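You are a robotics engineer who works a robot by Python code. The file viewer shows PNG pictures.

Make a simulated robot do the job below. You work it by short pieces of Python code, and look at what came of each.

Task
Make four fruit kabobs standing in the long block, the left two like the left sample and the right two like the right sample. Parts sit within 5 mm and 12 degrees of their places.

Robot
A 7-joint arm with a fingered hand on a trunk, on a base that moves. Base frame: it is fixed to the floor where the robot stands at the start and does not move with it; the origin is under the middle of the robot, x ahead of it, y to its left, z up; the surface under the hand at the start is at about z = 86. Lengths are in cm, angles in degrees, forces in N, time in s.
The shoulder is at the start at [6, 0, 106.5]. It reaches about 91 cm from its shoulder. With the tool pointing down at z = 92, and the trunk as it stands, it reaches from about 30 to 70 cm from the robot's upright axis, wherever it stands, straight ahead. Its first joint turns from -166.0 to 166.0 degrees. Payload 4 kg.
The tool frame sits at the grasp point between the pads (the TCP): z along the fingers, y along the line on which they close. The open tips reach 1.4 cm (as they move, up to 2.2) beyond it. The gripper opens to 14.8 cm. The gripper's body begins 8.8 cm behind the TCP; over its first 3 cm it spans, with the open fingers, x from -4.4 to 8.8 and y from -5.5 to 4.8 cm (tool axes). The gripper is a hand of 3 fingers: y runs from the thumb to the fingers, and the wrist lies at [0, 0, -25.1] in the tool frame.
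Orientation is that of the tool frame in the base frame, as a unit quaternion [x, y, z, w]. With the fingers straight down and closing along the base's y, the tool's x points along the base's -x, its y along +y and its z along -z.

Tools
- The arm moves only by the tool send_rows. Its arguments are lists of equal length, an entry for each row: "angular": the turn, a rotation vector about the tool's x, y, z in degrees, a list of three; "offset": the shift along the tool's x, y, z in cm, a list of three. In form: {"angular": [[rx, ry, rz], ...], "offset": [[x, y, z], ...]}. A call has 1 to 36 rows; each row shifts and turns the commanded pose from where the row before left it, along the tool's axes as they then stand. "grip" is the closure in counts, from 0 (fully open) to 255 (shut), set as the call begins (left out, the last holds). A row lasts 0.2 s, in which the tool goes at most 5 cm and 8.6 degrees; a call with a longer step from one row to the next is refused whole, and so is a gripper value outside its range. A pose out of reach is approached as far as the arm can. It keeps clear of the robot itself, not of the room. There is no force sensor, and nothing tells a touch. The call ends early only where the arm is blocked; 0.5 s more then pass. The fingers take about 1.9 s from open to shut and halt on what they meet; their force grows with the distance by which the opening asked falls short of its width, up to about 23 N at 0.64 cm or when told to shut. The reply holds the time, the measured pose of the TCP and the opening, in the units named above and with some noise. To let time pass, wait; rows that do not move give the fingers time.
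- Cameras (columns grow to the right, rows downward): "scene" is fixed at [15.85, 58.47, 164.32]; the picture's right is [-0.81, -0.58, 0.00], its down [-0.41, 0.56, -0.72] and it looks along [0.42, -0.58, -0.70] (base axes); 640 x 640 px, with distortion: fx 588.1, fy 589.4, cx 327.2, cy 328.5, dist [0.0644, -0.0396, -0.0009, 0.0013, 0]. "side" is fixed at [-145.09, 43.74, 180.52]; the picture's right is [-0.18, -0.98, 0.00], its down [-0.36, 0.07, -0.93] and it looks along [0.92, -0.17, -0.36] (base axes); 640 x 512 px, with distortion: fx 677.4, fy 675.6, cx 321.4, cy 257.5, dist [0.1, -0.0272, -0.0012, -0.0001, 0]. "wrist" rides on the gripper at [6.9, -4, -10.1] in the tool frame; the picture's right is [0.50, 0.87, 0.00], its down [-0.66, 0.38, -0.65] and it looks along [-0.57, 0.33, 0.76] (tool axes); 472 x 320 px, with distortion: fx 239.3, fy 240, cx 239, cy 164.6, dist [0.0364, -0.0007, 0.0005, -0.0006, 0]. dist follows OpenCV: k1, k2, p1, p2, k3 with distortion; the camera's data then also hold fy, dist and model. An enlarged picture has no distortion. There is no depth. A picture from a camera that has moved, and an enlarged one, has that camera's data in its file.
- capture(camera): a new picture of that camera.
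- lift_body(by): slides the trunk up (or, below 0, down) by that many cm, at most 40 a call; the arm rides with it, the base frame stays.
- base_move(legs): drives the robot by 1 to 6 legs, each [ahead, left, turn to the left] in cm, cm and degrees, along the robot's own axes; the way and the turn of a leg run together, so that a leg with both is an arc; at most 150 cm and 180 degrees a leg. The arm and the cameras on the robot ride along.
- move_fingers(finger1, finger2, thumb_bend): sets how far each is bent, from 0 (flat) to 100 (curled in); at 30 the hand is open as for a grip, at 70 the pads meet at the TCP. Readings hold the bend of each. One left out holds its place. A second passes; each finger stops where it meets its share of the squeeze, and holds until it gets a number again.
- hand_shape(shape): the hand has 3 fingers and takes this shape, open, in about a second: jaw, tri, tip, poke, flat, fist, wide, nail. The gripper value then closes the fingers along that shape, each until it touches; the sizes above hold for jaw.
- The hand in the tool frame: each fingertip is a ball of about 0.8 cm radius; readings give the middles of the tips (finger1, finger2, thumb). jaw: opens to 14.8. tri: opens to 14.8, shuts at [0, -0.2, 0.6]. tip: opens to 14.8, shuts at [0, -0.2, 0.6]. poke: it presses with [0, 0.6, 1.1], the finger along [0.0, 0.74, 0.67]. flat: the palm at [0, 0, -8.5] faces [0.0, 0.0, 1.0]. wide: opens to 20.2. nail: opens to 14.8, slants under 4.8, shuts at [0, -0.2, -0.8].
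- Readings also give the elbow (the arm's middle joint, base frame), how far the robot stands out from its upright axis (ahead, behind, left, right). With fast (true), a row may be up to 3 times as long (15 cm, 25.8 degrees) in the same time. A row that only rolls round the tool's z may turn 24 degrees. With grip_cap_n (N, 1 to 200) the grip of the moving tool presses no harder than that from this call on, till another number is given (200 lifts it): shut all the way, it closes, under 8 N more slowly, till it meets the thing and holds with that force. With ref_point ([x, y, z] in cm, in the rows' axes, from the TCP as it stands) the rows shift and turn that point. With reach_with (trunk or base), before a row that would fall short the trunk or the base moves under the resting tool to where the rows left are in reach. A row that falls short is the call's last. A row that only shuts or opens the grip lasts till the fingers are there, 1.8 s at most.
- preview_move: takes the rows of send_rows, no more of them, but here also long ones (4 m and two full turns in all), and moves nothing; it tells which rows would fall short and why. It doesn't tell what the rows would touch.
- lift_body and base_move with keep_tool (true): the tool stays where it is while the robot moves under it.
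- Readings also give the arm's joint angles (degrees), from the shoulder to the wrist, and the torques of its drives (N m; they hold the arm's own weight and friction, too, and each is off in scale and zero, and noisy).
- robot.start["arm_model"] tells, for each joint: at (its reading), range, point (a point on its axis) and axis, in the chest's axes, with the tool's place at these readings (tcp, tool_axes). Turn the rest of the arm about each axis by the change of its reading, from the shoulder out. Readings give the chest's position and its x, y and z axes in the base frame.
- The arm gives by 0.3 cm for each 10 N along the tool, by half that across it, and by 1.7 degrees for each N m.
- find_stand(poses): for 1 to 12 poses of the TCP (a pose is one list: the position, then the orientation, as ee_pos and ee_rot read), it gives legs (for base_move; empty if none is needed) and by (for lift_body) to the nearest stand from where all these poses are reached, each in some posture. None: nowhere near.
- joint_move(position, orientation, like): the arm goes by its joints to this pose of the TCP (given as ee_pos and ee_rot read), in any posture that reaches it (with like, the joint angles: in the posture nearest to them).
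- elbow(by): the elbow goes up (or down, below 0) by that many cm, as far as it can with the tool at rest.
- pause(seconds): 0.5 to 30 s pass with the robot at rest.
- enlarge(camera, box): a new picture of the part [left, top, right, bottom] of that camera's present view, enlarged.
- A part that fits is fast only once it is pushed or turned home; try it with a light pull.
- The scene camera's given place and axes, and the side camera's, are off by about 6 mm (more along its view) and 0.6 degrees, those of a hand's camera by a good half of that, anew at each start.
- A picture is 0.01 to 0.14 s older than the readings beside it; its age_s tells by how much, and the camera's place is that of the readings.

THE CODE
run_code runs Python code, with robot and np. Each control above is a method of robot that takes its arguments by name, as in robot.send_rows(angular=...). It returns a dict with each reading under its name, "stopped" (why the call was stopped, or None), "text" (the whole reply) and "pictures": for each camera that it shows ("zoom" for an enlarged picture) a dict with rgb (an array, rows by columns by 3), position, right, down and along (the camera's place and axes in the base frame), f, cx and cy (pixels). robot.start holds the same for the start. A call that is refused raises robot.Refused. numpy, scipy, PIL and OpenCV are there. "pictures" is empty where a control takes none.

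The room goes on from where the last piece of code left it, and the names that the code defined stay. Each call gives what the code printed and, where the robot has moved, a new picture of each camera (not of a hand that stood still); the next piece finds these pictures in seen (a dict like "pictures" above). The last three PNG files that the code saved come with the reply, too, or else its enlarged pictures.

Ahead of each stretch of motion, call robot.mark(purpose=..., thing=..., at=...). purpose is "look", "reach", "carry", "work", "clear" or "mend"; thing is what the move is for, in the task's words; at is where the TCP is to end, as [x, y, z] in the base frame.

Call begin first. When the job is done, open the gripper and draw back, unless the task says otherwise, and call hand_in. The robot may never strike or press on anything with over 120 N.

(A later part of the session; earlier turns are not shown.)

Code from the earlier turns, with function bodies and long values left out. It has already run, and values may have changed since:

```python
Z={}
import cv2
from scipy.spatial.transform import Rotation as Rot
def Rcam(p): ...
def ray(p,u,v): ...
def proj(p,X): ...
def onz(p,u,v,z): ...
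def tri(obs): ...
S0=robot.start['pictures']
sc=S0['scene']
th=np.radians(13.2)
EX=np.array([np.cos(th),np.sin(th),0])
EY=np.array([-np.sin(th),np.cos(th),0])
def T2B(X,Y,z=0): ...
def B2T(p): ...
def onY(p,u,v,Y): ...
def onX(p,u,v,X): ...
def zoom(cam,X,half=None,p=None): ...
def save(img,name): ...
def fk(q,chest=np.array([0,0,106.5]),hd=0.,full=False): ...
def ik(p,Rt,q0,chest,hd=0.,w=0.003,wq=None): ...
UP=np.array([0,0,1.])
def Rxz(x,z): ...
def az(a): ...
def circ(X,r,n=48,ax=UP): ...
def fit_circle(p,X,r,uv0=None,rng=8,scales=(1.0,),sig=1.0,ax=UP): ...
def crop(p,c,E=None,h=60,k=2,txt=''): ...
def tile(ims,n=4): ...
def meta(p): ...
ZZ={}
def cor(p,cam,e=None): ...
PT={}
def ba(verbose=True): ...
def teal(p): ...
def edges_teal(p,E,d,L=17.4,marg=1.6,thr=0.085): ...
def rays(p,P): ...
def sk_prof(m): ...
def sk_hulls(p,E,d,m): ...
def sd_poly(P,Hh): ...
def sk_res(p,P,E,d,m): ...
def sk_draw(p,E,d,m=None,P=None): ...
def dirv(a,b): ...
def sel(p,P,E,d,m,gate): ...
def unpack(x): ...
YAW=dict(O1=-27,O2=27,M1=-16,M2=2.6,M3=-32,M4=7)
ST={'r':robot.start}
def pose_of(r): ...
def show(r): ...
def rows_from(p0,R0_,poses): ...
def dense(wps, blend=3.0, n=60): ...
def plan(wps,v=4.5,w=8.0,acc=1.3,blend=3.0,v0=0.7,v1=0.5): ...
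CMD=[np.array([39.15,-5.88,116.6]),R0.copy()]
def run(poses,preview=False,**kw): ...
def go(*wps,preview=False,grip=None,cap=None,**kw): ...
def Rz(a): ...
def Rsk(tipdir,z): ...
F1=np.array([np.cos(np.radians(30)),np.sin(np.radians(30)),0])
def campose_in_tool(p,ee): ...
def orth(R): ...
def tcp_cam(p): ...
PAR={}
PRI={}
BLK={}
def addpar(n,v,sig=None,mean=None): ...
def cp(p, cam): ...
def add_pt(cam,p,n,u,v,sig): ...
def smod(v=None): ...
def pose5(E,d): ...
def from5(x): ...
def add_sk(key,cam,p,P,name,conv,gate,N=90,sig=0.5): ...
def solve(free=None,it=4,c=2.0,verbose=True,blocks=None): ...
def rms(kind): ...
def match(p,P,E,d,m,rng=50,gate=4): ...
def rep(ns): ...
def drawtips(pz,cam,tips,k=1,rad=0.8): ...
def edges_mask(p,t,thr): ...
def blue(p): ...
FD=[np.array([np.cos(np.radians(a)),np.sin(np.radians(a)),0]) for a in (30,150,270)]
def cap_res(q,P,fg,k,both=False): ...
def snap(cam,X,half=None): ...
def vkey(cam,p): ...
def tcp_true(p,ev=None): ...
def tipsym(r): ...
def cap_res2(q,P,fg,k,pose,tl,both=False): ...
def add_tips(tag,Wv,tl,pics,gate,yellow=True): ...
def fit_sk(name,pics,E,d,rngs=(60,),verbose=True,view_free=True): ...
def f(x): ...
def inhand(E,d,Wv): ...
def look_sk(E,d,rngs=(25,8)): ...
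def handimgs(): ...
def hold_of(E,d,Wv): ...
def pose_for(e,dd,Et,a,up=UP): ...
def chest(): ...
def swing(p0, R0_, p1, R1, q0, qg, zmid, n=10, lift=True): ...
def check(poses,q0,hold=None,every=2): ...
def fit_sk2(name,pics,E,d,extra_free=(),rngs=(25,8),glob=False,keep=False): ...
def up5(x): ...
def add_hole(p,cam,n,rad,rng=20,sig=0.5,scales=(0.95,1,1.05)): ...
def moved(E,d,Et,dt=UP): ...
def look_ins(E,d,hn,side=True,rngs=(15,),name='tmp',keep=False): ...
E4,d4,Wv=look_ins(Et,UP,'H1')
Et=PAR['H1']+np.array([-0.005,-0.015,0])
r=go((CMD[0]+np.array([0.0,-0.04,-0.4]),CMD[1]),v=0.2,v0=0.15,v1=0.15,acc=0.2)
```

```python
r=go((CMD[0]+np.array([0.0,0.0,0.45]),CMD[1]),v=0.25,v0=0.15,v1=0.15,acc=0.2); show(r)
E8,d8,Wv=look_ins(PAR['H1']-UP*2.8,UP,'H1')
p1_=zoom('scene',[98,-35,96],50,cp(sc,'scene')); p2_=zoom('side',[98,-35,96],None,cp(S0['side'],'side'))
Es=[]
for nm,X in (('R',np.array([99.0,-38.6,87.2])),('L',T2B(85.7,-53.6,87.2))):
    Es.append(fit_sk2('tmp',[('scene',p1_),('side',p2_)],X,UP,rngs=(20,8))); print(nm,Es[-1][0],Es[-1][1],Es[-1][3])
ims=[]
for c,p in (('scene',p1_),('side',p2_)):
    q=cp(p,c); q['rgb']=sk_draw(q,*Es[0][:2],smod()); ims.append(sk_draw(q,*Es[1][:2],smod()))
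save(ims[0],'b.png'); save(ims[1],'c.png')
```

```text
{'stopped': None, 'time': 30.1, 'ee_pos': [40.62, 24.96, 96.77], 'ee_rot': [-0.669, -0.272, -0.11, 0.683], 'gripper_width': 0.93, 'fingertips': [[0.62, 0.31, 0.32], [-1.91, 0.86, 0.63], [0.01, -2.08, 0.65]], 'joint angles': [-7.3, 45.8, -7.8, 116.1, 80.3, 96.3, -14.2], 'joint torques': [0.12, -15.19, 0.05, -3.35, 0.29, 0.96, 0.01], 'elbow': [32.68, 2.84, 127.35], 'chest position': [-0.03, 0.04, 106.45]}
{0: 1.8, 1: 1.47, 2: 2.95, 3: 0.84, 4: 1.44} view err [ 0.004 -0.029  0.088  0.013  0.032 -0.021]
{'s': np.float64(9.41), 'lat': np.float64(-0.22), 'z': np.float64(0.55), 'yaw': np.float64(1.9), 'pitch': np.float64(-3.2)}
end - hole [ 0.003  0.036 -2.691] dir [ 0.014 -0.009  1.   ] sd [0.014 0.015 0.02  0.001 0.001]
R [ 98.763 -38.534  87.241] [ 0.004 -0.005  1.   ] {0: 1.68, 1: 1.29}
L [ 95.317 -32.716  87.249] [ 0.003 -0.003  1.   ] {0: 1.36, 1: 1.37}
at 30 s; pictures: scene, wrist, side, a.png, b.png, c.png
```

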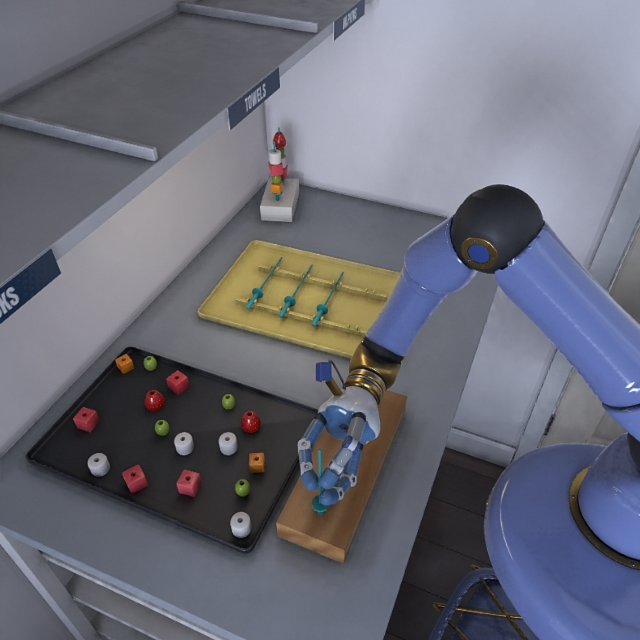

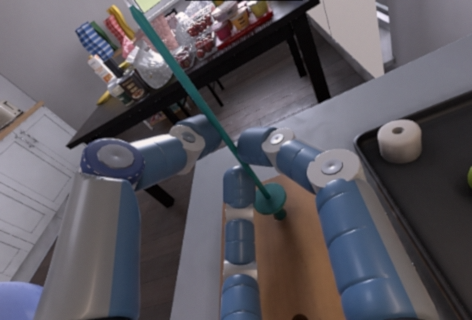

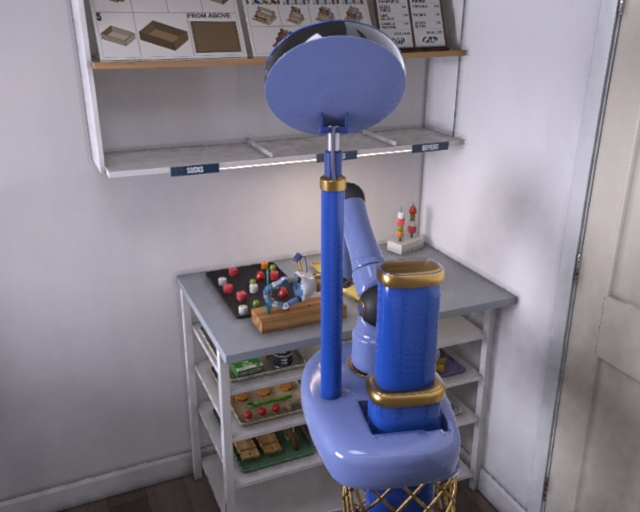

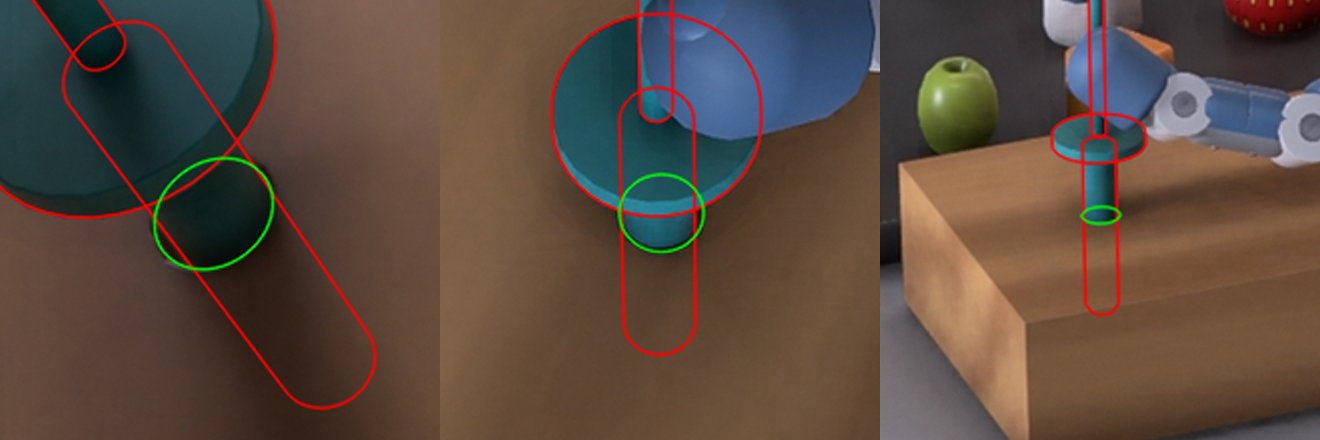

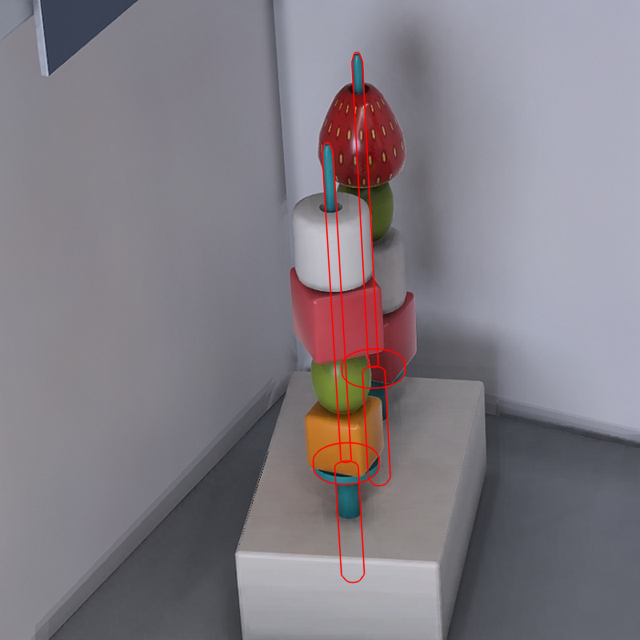

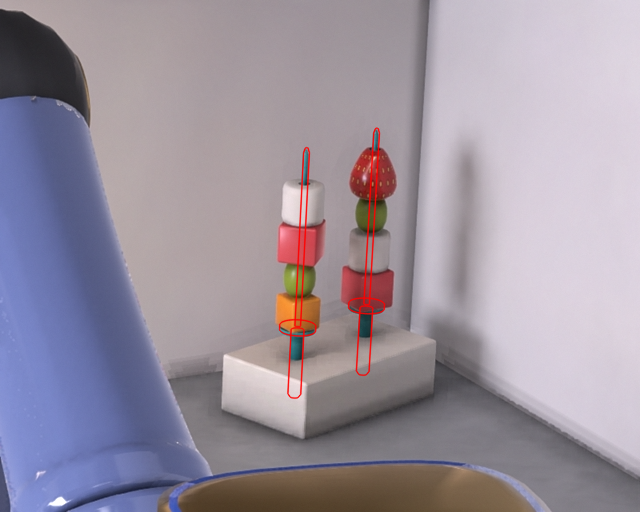

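```python
def Rth(th,tilt=0,taz=0):
    y=-az(th); R=np.c_[np.cross(y,-UP),y,-UP]
    if tilt: R=Rot.from_rotvec(np.cross(-UP,az(taz))*np.radians(tilt)).as_matrix()@R
    return R
STAND={}   # standing skewers: hole -> radius
def hand_spheres(rho=2.7):
    S_=[(np.array([0,0,z]),rr) for z,rr in ((-11.5,4.0),(-14,4.3),(-19,4.0),(-25.1,4.8))]+[(np.array([6.9,-4,-10.1]),2.2),(np.array([4.5,-2.6,-13]),1.2)]
    for k in range(3):
        pts=[(rho+0.15,0.45),(rho+1.35,-0.6),(4.0+0.45*rho,-3.0),(3.9+0.22*rho,-5.6),(3.6,-8.3),(3.4,-10)]
        S_+=[(FD[k]*a+UP*z,1.05 if i<2 else 1.25) for i,(a,z) in enumerate(pts)]
    return S_
def clear_of(p,R,q,ch,hd,rho,skip=()):
    _,_,J=fk(q,ch,hd,True); S_=[(p+R@c,rr) for c,rr in hand_spheres(rho)]
    arm=[(J[1]+(J[3]-J[1])*t,6.0) for t in np.linspace(0.1,1,8)]+[(J[3]+(J[5]-J[3])*t,6.0-1.5*t) for t in np.linspace(0.1,1,8)]
    sk=min([np.linalg.norm(c-(PAR[h]+UP*np.clip(c[2]-PAR[h][2],0,14.2)))-rr-(rad if c[2]-rr<103 else 0.2) for c,rr in S_+arm for h,rad in STAND.items() if h not in skip]+[99])
    def box(c,lo,hi): t=B2T(c); return np.linalg.norm(np.maximum(np.maximum(np.array(lo)-t,t-np.array(hi)),0))
    bl=min(box(c,(40.6,-10,80),(49.3,21,90.1))-rr for c,rr in S_+arm); sh=min(box(c,(68.6,-70,128.9),(99,34,200))-rr for c,rr in S_+arm)
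    return sk,bl,sh,min(c[2]-rr for c,rr in S_)
def check(poses,q0=None,rho=2.7,skip=(),hold=None,every=3,ch=None):
    ch,hd=chest() if ch is None else ch; q=np.array(ST['r']['joint angles'] if q0 is None else q0,float); M=[]
    for i,(p,R) in enumerate(poses):
        q,e=ik(p,R,q,ch,hd,wq=np.array([.1,.1,3,.1,.1,.1,.1])); c=clear_of(p,R,q,ch,hd,rho,skip); M.append(list(c)+[e])
        if every and (i%every==0 or i==len(poses)-1):
            s='end %s tip %s'%(B2T(p+R@hold[0]).round(1),B2T(p+R@(hold[0]+hold[1]*17.1)).round(1)) if hold is not None else ''
            print(i,B2T(p).round(1),'skewers %.1f block %.1f shelf %.1f low %.1f'%c,s,q.round(0),round(e,2))
    M=np.array(M); print('n',len(poses),'min clear: skewers %.1f block %.1f shelf %.1f low %.1f'%tuple(M[:,:4].min(0)),'ik err %.2f'%M[:,4].max())
    return q
q_=cp(p1_,'scene'); q2_=cp(p2_,'side')
print('sample block top',[tri([(q_,*a),(q2_,*b)])[0][2].round(2) for a,b in [((236,553),(223,356)),((440,563),(305,379)),((485,382),(436,341))]])
for n in PT: print(n,B2T(PAR[n]).round(2),end='; ')
pr=cp(Z['fr1'],'scene'); print('\nrim',[B2T(onz(pr,u,v,87.3)).round(1) for u,v in [(100,318),(250,123),(300,62),(335,43),(400,66),(600,132)]])
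pr=cp(Z['fr2'],'scene'); print('rim',[B2T(onz(pr,u,v,87.3)).round(1) for u,v in [(630,355),(490,620),(20,483),(350,628)]])
STAND['H1']=0.3
pA=CMD[0]-UP*0.3; RA=CMD[1]
pB=pA-RA@F1*0.4+UP*0.7; pC=pB-RA[:,2]*4+UP*1.5
RO=Rth(-63); pO=PAR['O2']+UP*4.5
W_,qa,qb,e=swing(pC,RA,pO+UP*2,RO,r['joint angles'],[-25,40,0,80,0,60,-100],100)
W_=[(p-EY*4*np.sin(np.pi*(i+1)/10)+EX*1.0*np.sin(np.pi*(i+1)/10),R) for i,(p,R) in enumerate(W_)]
poses=plan([(pA,RA),(pB,RA),(pC,RA)]+W_+[(pO+UP*2,RO),(pO,RO)],blend=1.5,v0=0.3)
check(poses,rho=3.0,every=2)
```

```text
sample block top [np.float64(89.85), np.float64(90.28), np.float64(89.93)]
G1 [84.22 -0.19 88.84]; G2 [74.44 10.69 88.84]; G3 [67.3   2.05 88.83]; G4 [57.49 15.18 88.84]; H1 [44.88 15.53 90.11]; H2 [44.87  8.73 90.11]; H3 [44.85  1.94 90.11]; H4 [44.84 -4.84 90.11]; M1 [77.29  1.68 88.93]; M2 [86.4  13.96 88.93]; M3 [72.76 19.98 88.93]; M4 [65.07 17.53 88.93]; O1 [88.31  1.49 88.55]; O2 [57.53 10.51 88.54]; S1 [78.78  6.49 89.54]; S2 [62.04  4.2  89.54]; W1 [69.55 11.94 88.92]; W2 [79.22 20.04 88.93]; W3 [63.23  9.31 88.93]; W4 [54.9  20.37 88.92]; 
rim [array([89.6, 15. , 87.3]), array([90.8,  3.3, 87.3]), array([91. , -0.8, 87.3]), array([90.3, -2.5, 87.3]), array([86.5, -2.4, 87.3]), array([75.5, -2.5, 87.3])]
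rim [array([51.8, 10. , 87.3]), array([51.8, 21.3, 87.3]), array([69.7, 23.3, 87.3]), array([56.1, 23.5, 87.3])]
0 [44.8 14.6 97.2] skewers 0.4 block 1.3 shelf 28.7 low 91.4  [ -7.  45.  -8. 117.  79.  96. -14.] 0.0
2 [44.8 10.8 99.1] skewers 3.2 block 3.1 shelf 27.5 low 93.2  [ -2.  43.  -8. 113.  73.  99. -13.] 0.0
4 [45.1 10.1 99.8] skewers 3.9 block 3.9 shelf 25.3 low 94.0  [ -3.  41.  -8. 106.  65.  98. -18.] 0.0
6 [ 45.5   9.3 100.1] skewers 4.1 block 4.6 shelf 21.7 low 94.7  [ -4.  40.  -8.  99.  57.  99. -24.] 0.0
8 [ 46.1   8.5 100.3] skewers 4.4 block 5.4 shelf 17.6 low 95.5  [ -6.  40.  -8.  93.  50.  99. -32.] 0.0
10 [ 46.8   7.8 100.3] skewers 4.7 block 5.9 shelf 14.1 low 96.0  [ -8.  40.  -8.  87.  44.  99. -40.] 0.0
12 [ 47.8   7.3 100.1] skewers 5.1 block 6.5 shelf 11.1 low 96.4  [-11.  40.  -8.  82.  38.  98. -50.] 0.0
14 [49.   7.  99.7] skewers 5.3 block 6.8 shelf 8.8 low 96.6  [-14.  40.  -8.  79.  32.  96. -59.] 0.0
16 [50.4  7.1 99.1] skewers 5.5 block 7.2 shelf 7.3 low 96.5  [-17.  39.  -8.  76.  26.  93. -70.] 0.0
18 [51.9  7.4 98.4] skewers 5.7 block 6.5 shelf 6.5 low 96.2  [-20.  38.  -8.  76.  21.  88. -79.] 0.0
20 [53.6  8.1 97.6] skewers 5.8 block 6.6 shelf 6.6 low 95.6  [-23.  37.  -8.  76.  16.  81. -89.] 0.0
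22 [55.4  9.  96.6] skewers 6.3 block 6.2 shelf 7.4 low 94.7  [-27.  37.  -8.  78.  11.  74. -98.] 0.0
24 [57.1 10.2 95.4] skewers 6.9 block 5.7 shelf 8.8 low 93.8  [ -30.   36.   -8.   81.    6.   65. -106.] 0.0
26 [57.5 10.5 93. ] skewers 7.2 block 4.2 shelf 10.6 low 91.5  [ -31.   37.   -8.   83.    5.   60. -108.] 0.0
n 27 min clear: skewers 0.4 block 1.3 shelf 6.5 low 91.4 ik err 0.00
at 30 s; pictures: none, as the robot has not moved
```

```python
robot.mark(purpose='work',thing='skewer',at=pA.tolist())
r=go((pA,RA),v=0.3,v0=0.2,v1=0.15)
robot.mark(purpose='clear',thing='skewer',at=pC.tolist())
r=run([(pA+UP*0.25,RA),(pA+UP*0.35,RA),(pA+UP*0.35,RA)]+poses[:2],grip=176); show(r)
if not r['stopped']:
    robot.mark(purpose='reach',thing='orange cube',at=(PAR['O2']-UP*0.4).tolist())
    r=run(poses[2:]); show(r)
```

```text
{'stopped': None, 'time': 32.2, 'ee_pos': [40.7, 22.6, 98.31], 'ee_rot': [-0.669, -0.272, -0.11, 0.683], 'gripper_width': 4.58, 'fingertips': [[2.58, 1.48, 0.62], [-2.72, 1.58, 0.55], [0.04, -3.11, 0.58]], 'joint angles': [-5.1, 43.6, -9.0, 116.6, 77.6, 98.2, -13.1], 'joint torques': [-0.14, -14.19, 0.09, -3.38, 0.3, 0.95, -0.02], 'elbow': [31.62, 1.71, 128.29], 'chest position': [-0.03, 0.06, 106.45]}
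{'stopped': None, 'time': 37.7, 'ee_pos': [53.55, 23.39, 93.05], 'ee_rot': [-0.345, 0.939, 0.002, 0.0], 'gripper_width': 4.62, 'fingertips': [[2.76, 1.66, 0.66], [-2.72, 1.58, 0.55], [0.04, -3.11, 0.58]], 'joint angles': [-26.3, 37.1, -0.3, 83.0, 0.5, 59.8, -104.6], 'joint torques': [-0.19, -16.6, -0.16, -6.13, -0.02, -0.13, 0.02], 'elbow': [26.82, 10.47, 131.32], 'chest position': [-0.04, 0.05, 106.51]}
at 38 s; pictures: scene, wrist, side
```

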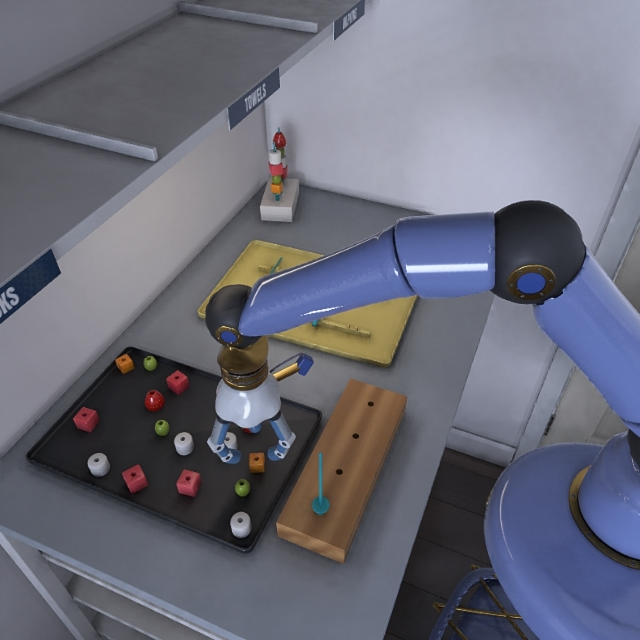

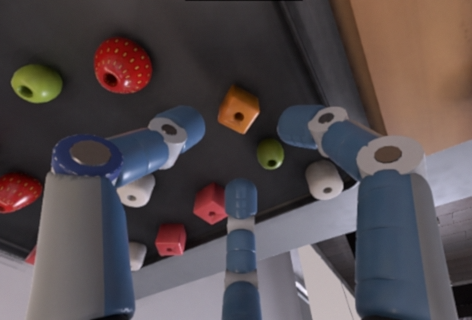

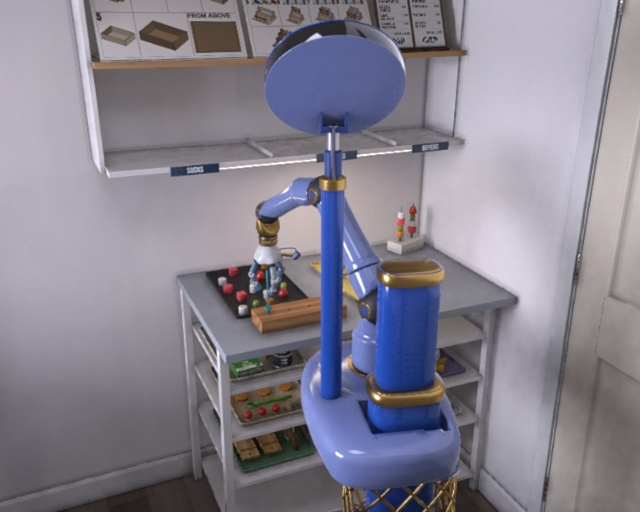

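```python
Wv=seen['wrist']; ims=[]
for n in ('O2','S2','G3','G4','W4','M4','M3'):
    pw=zoom('wrist',PAR[n],None,cp(Wv,'wrist')); ZZ['w3',n]=pw; ims.append(add_hole(pw,'wrist',n,0.38,sig=1.0,rng=14,scales=(1,1.04)))
save(tile(ims,4),'a.png')
SD=solve(it=3); rep(['scene','side','wrist','O2','H1',vkey('wrist',Wv)]); print({k:v for k,v in rms('pt').items() if v>1.5})
def fcol(p,t):
    im=p['rgb'].astype(float); r_,g,b=im[...,0],im[...,1],im[...,2]; s=r_+g+b+20
    if t=='O': return np.minimum((r_-b)/s-0.22,(g-b)/s-0.03)+0.0
    if t=='G': return np.minimum((g-b)/s-0.08,(g-r_)/s+0.02)
    if t in 'MS': return np.minimum((r_-g)/s-0.13,0.09-(g-b)/s)
    if t=='W': return np.minimum((s-260)/600,0.07-(im.max(-1)-im.min(-1))/s)
FS=dict(O=[1.1,2.2,0.15],M=[1.25,2.6,0.15],W=[1.35,2.6,0.35],G=[1.05,2.5,0.55,0.5],S=[1.6,3.2,0.5,0.8,0.9,1.15])
def fpts(t,s):   # surface points; origin at the top hole, z up
    a=np.linspace(0,2*np.pi,36,endpoint=False); C=np.c_[np.cos(a),np.sin(a)]
    if t in 'OM':
        h,H_,e=s; D=np.array([[i,j,k] for i in (-1,0,1) for j in (-1,0,1) for k in (-1,0,1) if (i,j,k)!=(0,0,0)],float); D/=np.linalg.norm(D,axis=1)[:,None]
        return np.vstack([np.array([i*(h-e),j*(h-e),-H_/2+k*(H_/2-e)])+e*D[(D*[i,j,k]>=0).all(1)] for i in (-1,1) for j in (-1,1) for k in (-1,1)])
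    if t=='W':
        r_,H_,e=s; u=np.linspace(0,np.pi/2,4); pr=[(r_-e+e*np.sin(x),-e+e*np.cos(x)) for x in u]+[(r_-e+e*np.sin(x),-H_+e-e*np.cos(x)) for x in u]
    if t=='G':
        r_,H_,r0=s[:3]; u=np.linspace(-1,1,13); pr=[(np.sqrt(r_**2-(r_**2-r0**2)*x*x),-H_/2+H_/2*x) for x in u]
    if t=='S':
        r_,H_,r0,rb,zw,rm=s; from scipy.interpolate import PchipInterpolator as PI
        fz=PI([0,0.25,zw,(zw+H_)/2+0.2,H_],[rb,rb+(r_-rb)*0.6,r_,rm,r0]); pr=[(float(fz(z)),z-H_) for z in np.r_[0,0.1,0.25,np.linspace(0.5,H_,10)]]
    return np.vstack([np.c_[C*a_,np.full(len(C),z)] for a_,z in pr])
def frot(x): return Rot.from_rotvec([x[3],x[4],0]).as_matrix()@Rot.from_euler('z',x[5]).as_matrix()
def fhull(q,t,s,x): return cv2.convexHull(proj(q,x[:3]+fpts(t,s)@frot(x).T).astype(np.float32))[:,0,:].astype(float)
def fpose(n): return np.r_[PAR[n],0,0,np.radians(YAW.get(n,0))+th]
ims=[]
for t in 'OMWGS':
    ns=[n for n in PT if n[0]==t]; D=[]
    for n in ns:
        for c,k in (('scene','scene'),('side','side'),('wrist','w3')):
            if (k,n) in ZZ: p=ZZ[k,n]; D.append((n,cp(p,c),edges_mask(p,fcol(p,t),0.0)))
    x=np.r_[FS[t],[YAW.get(n,0) for n in ns]]; k_=len(FS[t])
    def xp(x,n): return np.r_[PAR[n],0,0,np.radians(x[k_+ns.index(n)])+th]
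    for gate in (8,3):
        S_=[(n,q,P[np.abs(sd_poly(P,fhull(q,t,x[:k_],xp(x,n))))<gate*max(1,q['f']/np.linalg.norm(q['position']-PAR[n])/45)][::3]) for n,q,P in D if len(P)]
        f=lambda x:np.concatenate([sd_poly(P,fhull(q,t,x[:k_],xp(x,n)))+0.3 for n,q,P in S_ if len(P)])
        for it in range(4):
            r0=f(x); J=np.stack([(f(x+np.eye(len(x))[j]*5e-3)-r0)/5e-3 for j in range(len(x))],1); w=1/(1+(r0/(gate/3))**2)
            x=x-np.linalg.solve((J*w[:,None]).T@J+np.diag([100]*k_+[0.5]*len(ns)),(J*w[:,None]).T@r0)
    FS[t]=list(x[:k_]); print(t,x,np.sqrt((f(x)**2).mean()))
    if t in 'OM':
        for n in ns: YAW[n]=x[k_+ns.index(n)]
    for n,q,P in [D[0],D[1],D[-1]]:
        im=q['rgb'].copy(); cv2.polylines(im,[(fhull(q,t,FS[t],fpose(n))*16).astype(np.int32)],True,(0,255,255),1,cv2.LINE_AA,4); ims.append(crop({'rgb':im},proj(q,PAR[n]-UP*1.2),h=130,k=1))
save(tile(ims,5),'b.png')
```

```text
cost 349.2 step 0.024
scene [ 0.073 -0.394 -0.068  0.073  0.234 -0.225] [0.099 0.056 0.123 0.028 0.056 0.046]
side [-0.169 -0.224 -0.163 -0.102  0.196 -0.083] [0.201 0.178 0.337 0.046 0.053 0.068]
wrist [-0.094 -0.168 -0.048  0.295  0.048  0.116] [0.016 0.02  0.028 0.068 0.062 0.058]
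O2 [53.66  23.395 88.584] [0.038 0.042 0.046]
H1 [40.191 25.389 90.141] [0.039 0.043 0.04 ]
v50.98_15.88_103.22 [ 0.055 -0.089  0.036  0.105  0.073 -0.017] [0.04  0.039 0.039 0.076 0.079 0.064]
{}
O [  1.12    2.134   0.193 -26.349  26.817] 1.3028855048474615
M [  1.303   2.577   0.175 -16.364   2.524 -32.565   7.245] 0.6963579073960378
W [ 1.364  2.484  0.267  1.719 -2.864  0.876  0.912] 0.8883950961989135
G [1.089 2.469 0.617 0.5   1.353 0.274 0.091 3.101] 1.5190988827146474
S [ 1.585  3.153  0.662  1.268  0.897  1.186  0.595 -2.684] 1.4989716318352257
at 38 s; pictures: a.png, b.png
```

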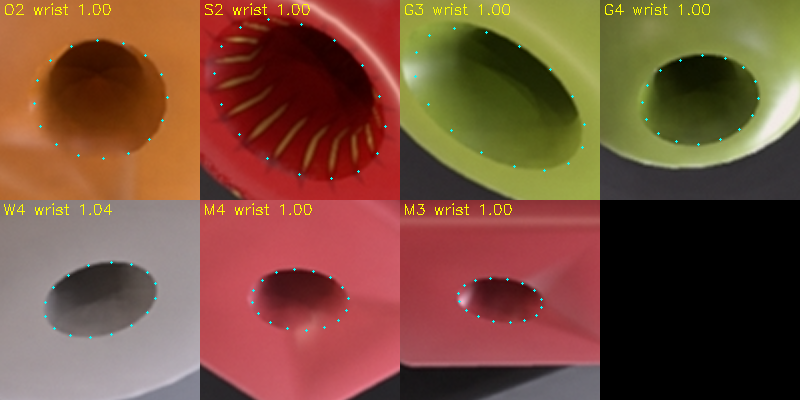

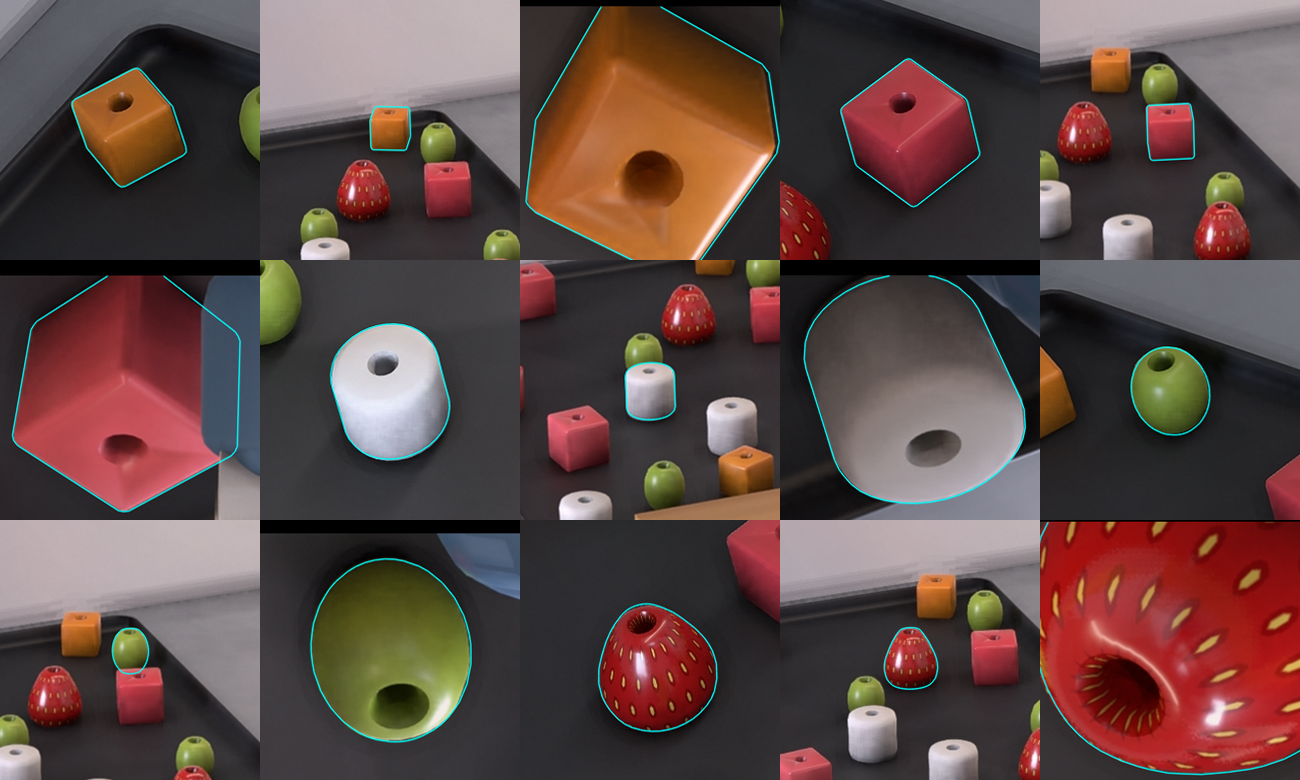

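```python
FS['O']=[1.11,2.17,0.18]; FS['W'][1]=2.52
SKS={}
def look_stand(h,side=True,E=None,d=None):
    E0_,d0=SKS.get(h,(PAR[h]-UP*2.96,UP))
    pics=[('scene',zoom('scene',E0_+UP*10,None,cp(sc,'scene')))]
    if side: pics.append(('side',zoom('side',E0_+UP*10,None,cp(S0['side'],'side'))))
    PRI['tmp']=(np.r_[PAR[h]-UP*2.96,0,0],np.array([.05,.05,.04,.04,.04]))
    E1,d1,SD,rr=fit_sk2('tmp',pics,E0_,d0,rngs=(25,8)); del PRI['tmp']; SKS[h]=(E1,d1)
    print(h,'end-hole',E1-PAR[h],'dir',d1,'tip-hole',E1+d1*PAR['SM'][0]-PAR[h],rr,SD['tmp'])
    return [sk_draw(cp(p,c),E1,d1,smod()) for c,p in pics]
ims=look_stand('H1'); save(np.hstack([i[:512,160:480] for i in ims]),'b.png')
def look_fruit(t,x0,cams=('wrist','scene'),free_tilt=True,rng=30,name='a.png',quiet=False,hole=True):
    pics=[]
    for c in cams:
        base=robot.capture(camera=c)['pictures'][c]; q=cp(base,c)
        pics.append((c,zoom(c,x0[:3]-UP*1.2,52 if c=='wrist' else None,q)))
        if c=='wrist': Wv=base
    PAR['F']=np.array(x0,float); PRI['F']=(np.array(x0,float),np.array([1,1,1,.2 if free_tilt else .002,.2 if free_tilt else .002,.3 if t in 'OM' else .001]))
    ED=[edges_mask(p,fcol(p,t),0.0) for c,p in pics]; ks=[]; fr_=['F']+([vkey('wrist',Wv)] if 'wrist' in cams and len(cams)>1 else [])
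    for stage,(gate,cc) in enumerate(((6,50),(5,4),(2.5,2))):
        for j,((c,p),P) in enumerate(zip(pics,ED)):
            q=cp(p,c); Hh=fhull(q,t,FS[t],PAR['F']); sh=np.zeros(2)
            if stage==0 and len(P):
                R_=rng if c=='wrist' else rng//2; g=np.arange(-R_,R_+1,2.); G=np.stack(np.meshgrid(g,g),-1).reshape(-1,2); Pn=P[np.abs(sd_poly(P,Hh))<R_*1.5][::4]
                if len(Pn): sh=G[np.argmax([np.exp(-(sd_poly(Pn-s_,Hh)/3)**2).sum()*(1-0.1*(s_@s_)/R_**2) for s_ in G])]
            Q=P[np.abs(sd_poly(P-sh,Hh))<gate] if len(P) else P; k=('fr',j); BLK.pop(k,None)
            if len(Q)<15: continue
            Q=Q[np.linspace(0,len(Q)-1,min(100,len(Q))).astype(int)]
            BLK[k]=((lambda p,c,Q:lambda e,ev,x:(sd_poly(Q,fhull(cor(p,c,e+ev),t,FS[t],x))+0.3)/(1.0 if c=='wrist' else 0.6))(meta(p),c,Q),[c,vkey(c,p),'F'],12./len(Q))
            if hole and stage>0 and c!='side':
                cc_,s_,scv,_=fit_circle(q,PAR['F'][:3],0.38,rng=6 if c=='wrist' else 4,ax=frot(PAR['F'])[:,2])
                BLK['fr',j,'h']=((lambda p,c,uv:lambda e,ev,x:(proj(cor(p,c,e+ev),x[:3])-uv)/1.5)(meta(p),c,cc_),[c,vkey(c,p),'F'],1.0)
        ks=[k for k in BLK if k[0]=='fr']; SD=solve(free=fr_,it=3,c=cc,verbose=False,blocks=ks)
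    x=PAR['F'].copy(); rr=rms('fr')
    for k in ks: del BLK[k]
    ims=[]
    for c,p in pics:
        q=cp(p,c); im=q['rgb'].copy(); cv2.polylines(im,[(fhull(q,t,FS[t],x)*16).astype(np.int32)],True,(0,255,255),1,cv2.LINE_AA,4)
        for zz in (0,-FS[t][1]): cv2.polylines(im,[(proj(q,circ(x[:3]+frot(x)[:,2]*zz,0.38,ax=frot(x)[:,2]))*16).astype(np.int32)],True,(0,255,255),1,cv2.LINE_AA,4)
        ims.append(crop({'rgb':im},proj(q,x[:3]-UP*1.2),h=160,k=1) if c=='wrist' else crop({'rgb':im},proj(q,x[:3]-UP*1.2),h=160,k=1))
    if name: save(np.hstack(ims),name)
    out=dict(x=x,ims=ims,pics=pics)
    if 'wrist' in cams:
        pt,Rt=tcp_true(Wv); out.update(top=Rt.T@(x[:3]-pt),ax=Rt.T@frot(x)[:,2],R=Rt.T@frot(x),Wv=Wv,tcp=(pt,Rt))
    if not quiet: print(t,'top',x[:3],'tilt',np.degrees(x[3:5]).round(1),'yaw',np.degrees(x[5]-th).round(1),'in hand',out.get('top'),out.get('ax'),rr,'sd',SD['F'][:3],np.degrees(SD['F'][3:5]).round(1))
    return out
pt,Rt=tcp_true(Wv); print('true-cmd',pt-CMD[0])
RO=Rth(-63.2); pg=PAR['O2']+RO[:,1]*0.3; pg[2]=88.27
r=go((pg+UP*2.5,RO),(pg,RO),v=2.0,blend=1.0,grip=184); show(r)
o=look_fruit('O',fpose('O2'))
```

```text
H1 end-hole [ 0.02   0.019 -2.959] dir [-0.002  0.002  1.   ] tip-hole [-0.016  0.05  14.197] {0: 0.48, 1: 0.9} [0.013 0.013 0.017 0.001 0.001]
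true-cmd [-0.045 -0.007  0.041]
{'stopped': None, 'time': 38.8, 'ee_pos': [53.41, 23.66, 88.26], 'ee_rot': [-0.345, 0.939, 0.002, 0.0], 'gripper_width': 4.15, 'fingertips': [[2.42, 1.41, 0.65], [-2.5, 1.44, 0.56], [-0.04, -2.83, 0.57]], 'joint angles': [-27.7, 40.8, -1.9, 85.5, 1.9, 53.7, -105.2], 'joint torques': [0.2, -17.19, 0.17, -5.91, -0.05, -0.12, 0.0], 'elbow': [27.76, 11.49, 129.46], 'chest position': [-0.03, 0.05, 106.43]}
O top [53.728 23.362 88.484] tilt [ 1.4 -1. ] yaw 27.7 in hand [-0.041 -0.327 -0.243] [ 0.027 -0.004 -1.   ] {(0, 'h'): 1.28, (1, 'h'): 0.18, (0,): 0.81, (1,): 1.05} sd [0.029 0.026 0.055] [0.5 0.4]
at 39 s; pictures: scene, wrist, side, b.png, a.png
```

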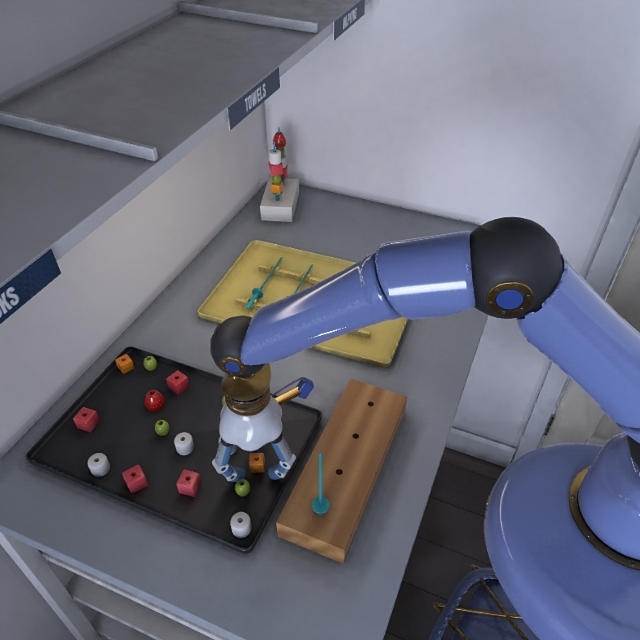

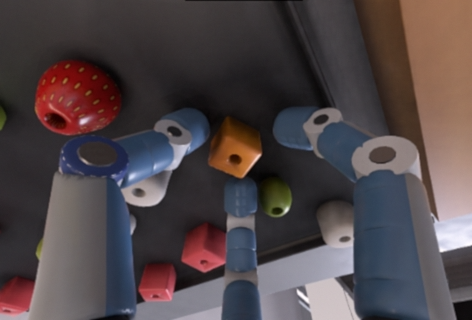

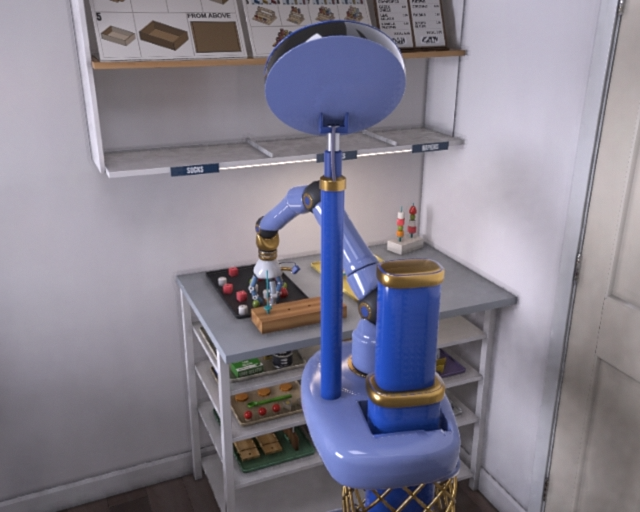

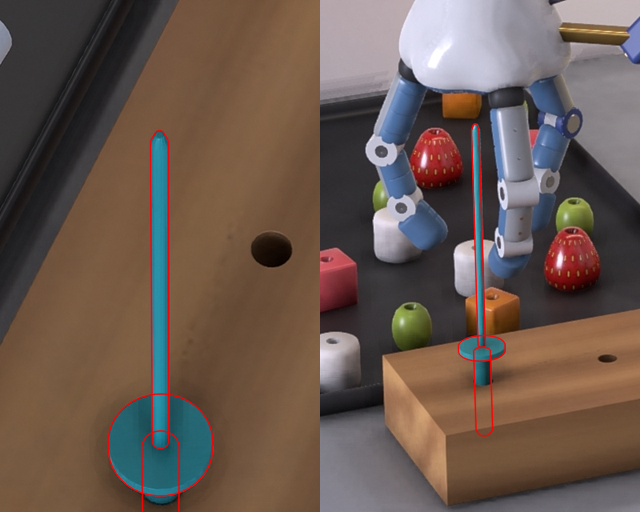

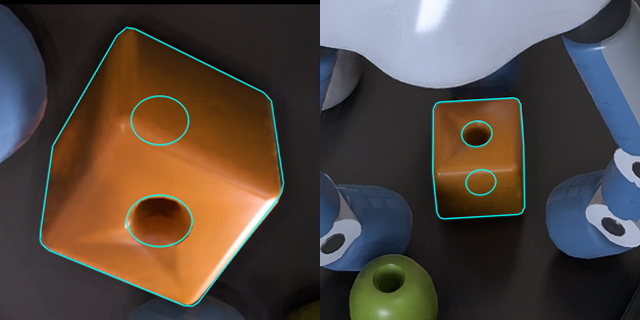

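```python
r=run([(CMD[0],CMD[1])]*4,grip=255,grip_cap_n=4); show(r); print(r['bend'])
o=look_fruit('O',fpose('O2'))
```

```text
{'stopped': None, 'time': 40.4, 'ee_pos': [53.41, 23.65, 88.29], 'ee_rot': [-0.345, 0.939, 0.002, 0.0], 'gripper_width': 2.18, 'fingertips': [[1.68, 0.82, 0.55], [-1.76, 1.02, 0.59], [0.03, -1.73, 0.57]], 'joint angles': [-27.7, 40.8, -1.9, 85.5, 1.9, 53.7, -105.2], 'joint torques': [0.07, -16.87, -0.3, -6.13, -0.02, -0.03, 0.0], 'elbow': [28.03, 11.39, 129.67], 'chest position': [-0.03, 0.05, 106.43]}
[64.0, 64.0, 65.0]
O top [53.437 23.766 88.518] tilt [-0.6 -1.5] yaw 26.5 in hand [-0.067  0.066 -0.292] [ 0.013  0.028 -1.   ] {(0, 'h'): 3.56, (1, 'h'): 0.79, (0,): 0.83, (1,): 1.09} sd [0.029 0.026 0.054] [0.6 0.5]
at 40 s; pictures: scene, wrist, side, a.png
```

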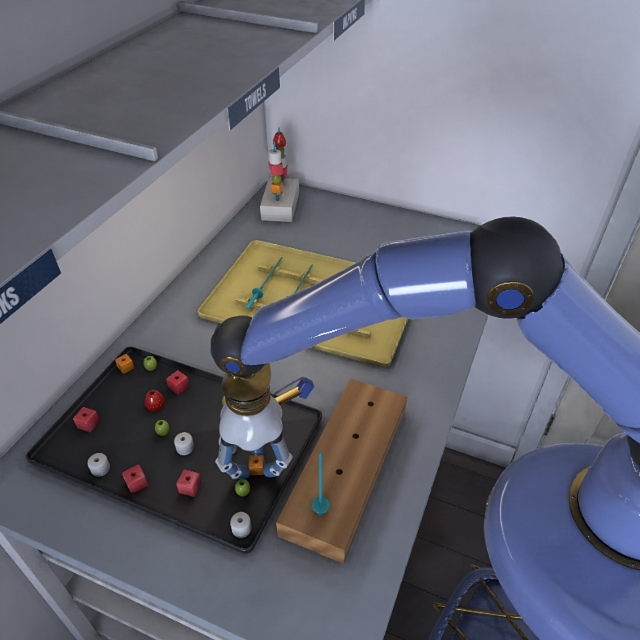

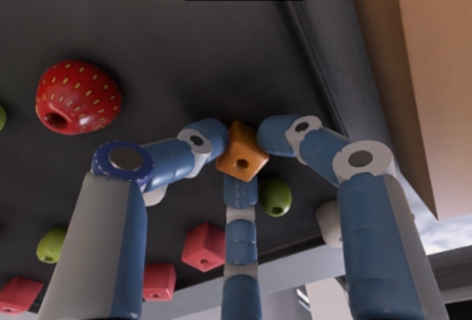

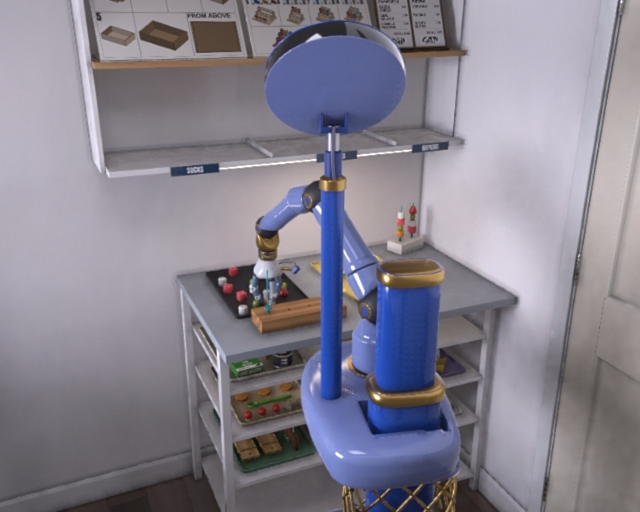

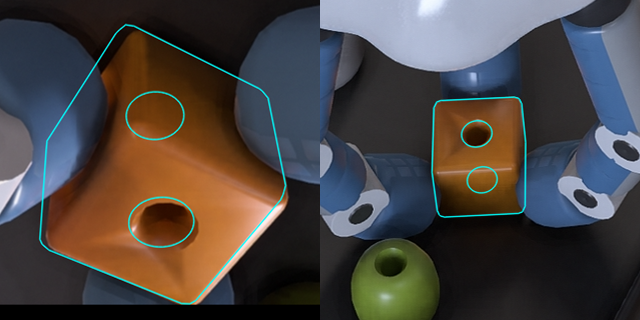

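```python
tipw=SKS['H1'][0]+SKS['H1'][1]*PAR['SM'][0]
robot.mark(purpose='carry',thing='orange cube',at=(PAR['H1']+UP*6.7).tolist())
r=go((CMD[0]+UP*3,CMD[1]),v=1.5,v0=0.3,acc=0.6,v1=1.0); show(r); print(r['bend'])
x0=o['x'].copy(); x0[2]+=3
o=look_fruit('O',x0)
```

```text
{'stopped': None, 'time': 41.5, 'ee_pos': [53.58, 23.64, 91.34], 'ee_rot': [-0.345, 0.939, 0.002, 0.0], 'gripper_width': 2.15, 'fingertips': [[1.72, 0.97, 0.57], [-1.76, 1.02, 0.59], [-0.01, -1.56, 0.7]], 'joint angles': [-27.4, 38.3, -1.7, 84.0, 1.5, 57.6, -105.0], 'joint torques': [-0.14, -16.53, -0.21, -6.63, -0.03, 0.03, -0.04], 'elbow': [26.92, 11.05, 130.28], 'chest position': [-0.02, 0.05, 106.43]}
[64.0, 63.0, 65.0]
O top [53.456 23.733 91.669] tilt [-1.1 -1.1] yaw 26.3 in hand [-0.056  0.077 -0.324] [-0.001  0.032 -0.999] {(0, 'h'): 3.15, (1, 'h'): 0.8, (0,): 0.83, (1,): 0.96} sd [0.03  0.028 0.053] [0.6 0.6]
at 41 s; pictures: scene, wrist, side, a.png
```

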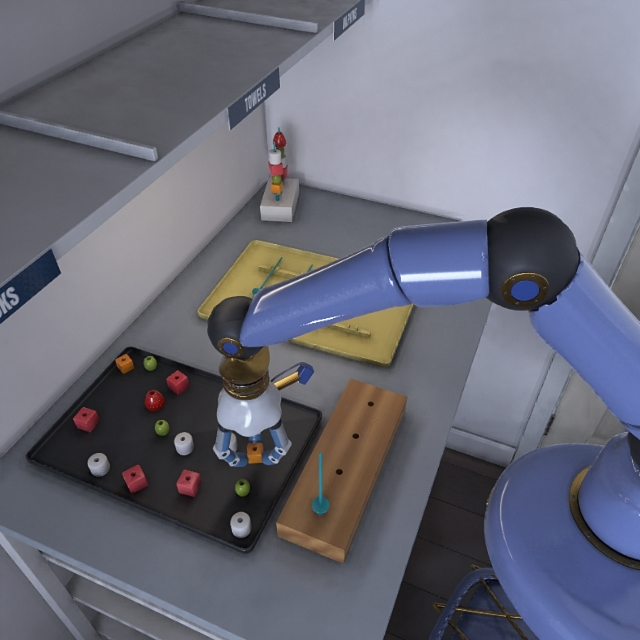

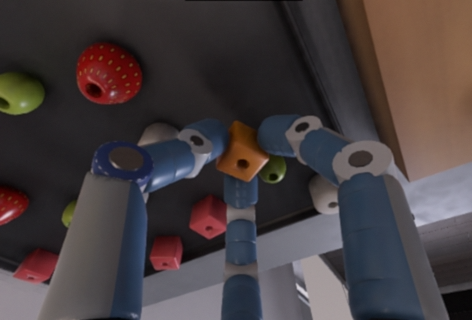

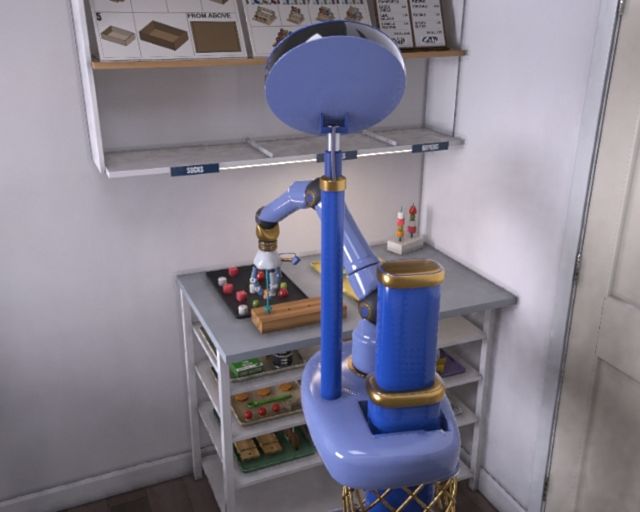

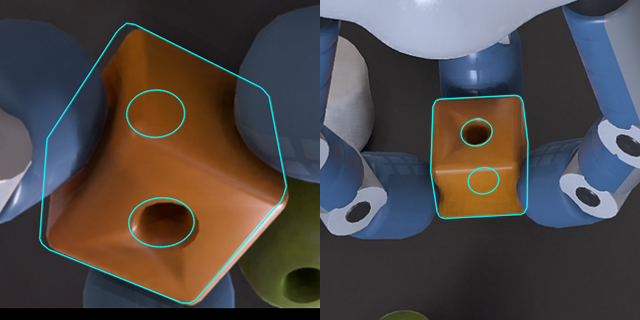

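```python
def tip_of(h): return SKS[h][0]+SKS[h][1]*PAR['SM'][0]
def over(h,o,t,gap,R):
    # TCP pose that puts the fruit's lower hole `gap` over the tip
    b=o['top']-o['ax']*FS[t][1]; return tip_of(h)+UP*gap-R@b
def carry_wps(p0,R0_,p1,R1,n=8):
    # rise first (staying low under the shelf), come over the tip from the side 1.5 cm higher, then settle
    rv=Rot.from_matrix(R0_.T@R1).as_rotvec(); Rm=lambda t:R0_@Rot.from_rotvec(rv*t).as_matrix()
    a=B2T(p0); b=B2T(p1); L=np.linalg.norm((p1-p0)[:2]); u=(p0-p1)*[1,1,0]/L; W=[]
    if a[0]>61:
        t=(a[0]-61)/(a[0]-b[0]); m=p0+(p1-p0)*t; m[2]=max(p0[2],95.5); W.append((m,Rm(t)))
    k=min(8.0,L*0.7); m=p1+u*k; m[2]=p1[2]-0.5; W.append((m,Rm(max(1-k/L,0.75))))
    m=p1+u*3.0; m[2]=p1[2]+1.6; W.append((m,R1)); W+=[(p1+UP*1.4,R1),(p1,R1)]
    return W
R1=Rth(-66); p1=over('H1',o,'O',0.6,R1)
poses=plan([(CMD[0],CMD[1])]+carry_wps(CMD[0],CMD[1],p1,R1),blend=2.0,v0=1.0,v1=0.3); check(poses,rho=2,every=1)
r=run(poses); show(r)
def pred(o):
    pt,Rt=CMD; R=Rt@o['R']; ax=R[:,2]; rv=np.cross(UP,ax); rv=rv/max(np.linalg.norm(rv),1e-9)*np.arccos(min(1,ax[2])); Ry=Rot.from_rotvec(rv).as_matrix().T@R
    return np.r_[pt+Rt@o['top'],rv[:2],np.arctan2(Ry[1,0],Ry[0,0])]
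o=look_fruit('O',pred(o),cams=('wrist','scene','side'))
bot=o['x'][:3]-frot(o['x'])[:,2]*FS['O'][1]; print('bottom - tip',bot-tip_of('H1'))
```

```text
0 [57.  11.  92.6] skewers 6.8 block 4.3 shelf 11.3 low 91.1  [ -28.   37.   -2.   84.    1.   59. -104.] 0.0
1 [56.2 11.3 95. ] skewers 6.0 block 5.4 shelf 10.4 low 93.5  [ -28.   34.   -2.   85.    1.   61. -103.] 0.0
2 [55.1 11.7 98.3] skewers 4.8 block 7.5 shelf 9.8 low 96.8  [ -29.   30.   -2.   85.    1.   65. -102.] 0.0
3 [ 53.8  12.2 102.1] skewers 3.6 block 10.7 shelf 10.1 low 100.6  [ -30.   26.   -2.   84.    1.   70. -100.] 0.0
4 [ 52.2  12.8 105.8] skewers 3.9 block 14.2 shelf 11.6 low 104.3  [-31.  23.  -2.  83.   1.  74. -98.] 0.0
5 [ 49.1  13.9 107.7] skewers 2.6 block 16.1 shelf 14.7 low 106.2  [-34.  18.  -2.  87.   1.  75. -95.] 0.0
6 [ 46.5  15.  108.3] skewers 2.3 block 16.7 shelf 17.3 low 106.8  [-36.  14.  -2.  91.   0.  75. -93.] 0.0
7 [ 44.9  15.6 107.6] skewers 2.3 block 16.0 shelf 18.9 low 106.1  [-38.  12.  -2.  95.   0.  73. -91.] 0.0
8 [ 44.9  15.6 106.8] skewers 1.7 block 15.2 shelf 18.9 low 105.3  [-38.  12.  -2.  96.   0.  72. -91.] 0.0
n 9 min clear: skewers 1.7 block 4.3 shelf 9.8 low 91.1 ik err 0.00
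{'stopped': None, 'time': 43.7, 'ee_pos': [40.07, 25.48, 106.68], 'ee_rot': [-0.321, 0.947, 0.0, 0.0], 'gripper_width': 2.11, 'fingertips': [[1.57, 0.98, 0.58], [-1.68, 1.02, 0.68], [-0.01, -1.56, 0.7]], 'joint angles': [-35.0, 12.2, 2.0, 96.3, -0.5, 71.5, -90.3], 'joint torques': [0.28, -10.61, 0.3, -6.92, 0.0, -0.03, -0.04], 'elbow': [14.56, 6.43, 138.49], 'chest position': [-0.04, 0.04, 106.43]}
O top [ 40.109  25.611 106.965] tilt [-0.3  0. ] yaw 22.7 in hand [-0.124  0.132 -0.232] [-0.004  0.002 -1.   ] {(0, 'h'): 3.28, (1, 'h'): 0.38, (0,): 0.93, (1,): 1.83, (2,): 1.22} sd [0.013 0.016 0.018] [0.6 0.5]
bottom - tip [-0.066  0.163  0.457]
at 44 s; pictures: scene, wrist, side, a.png
```

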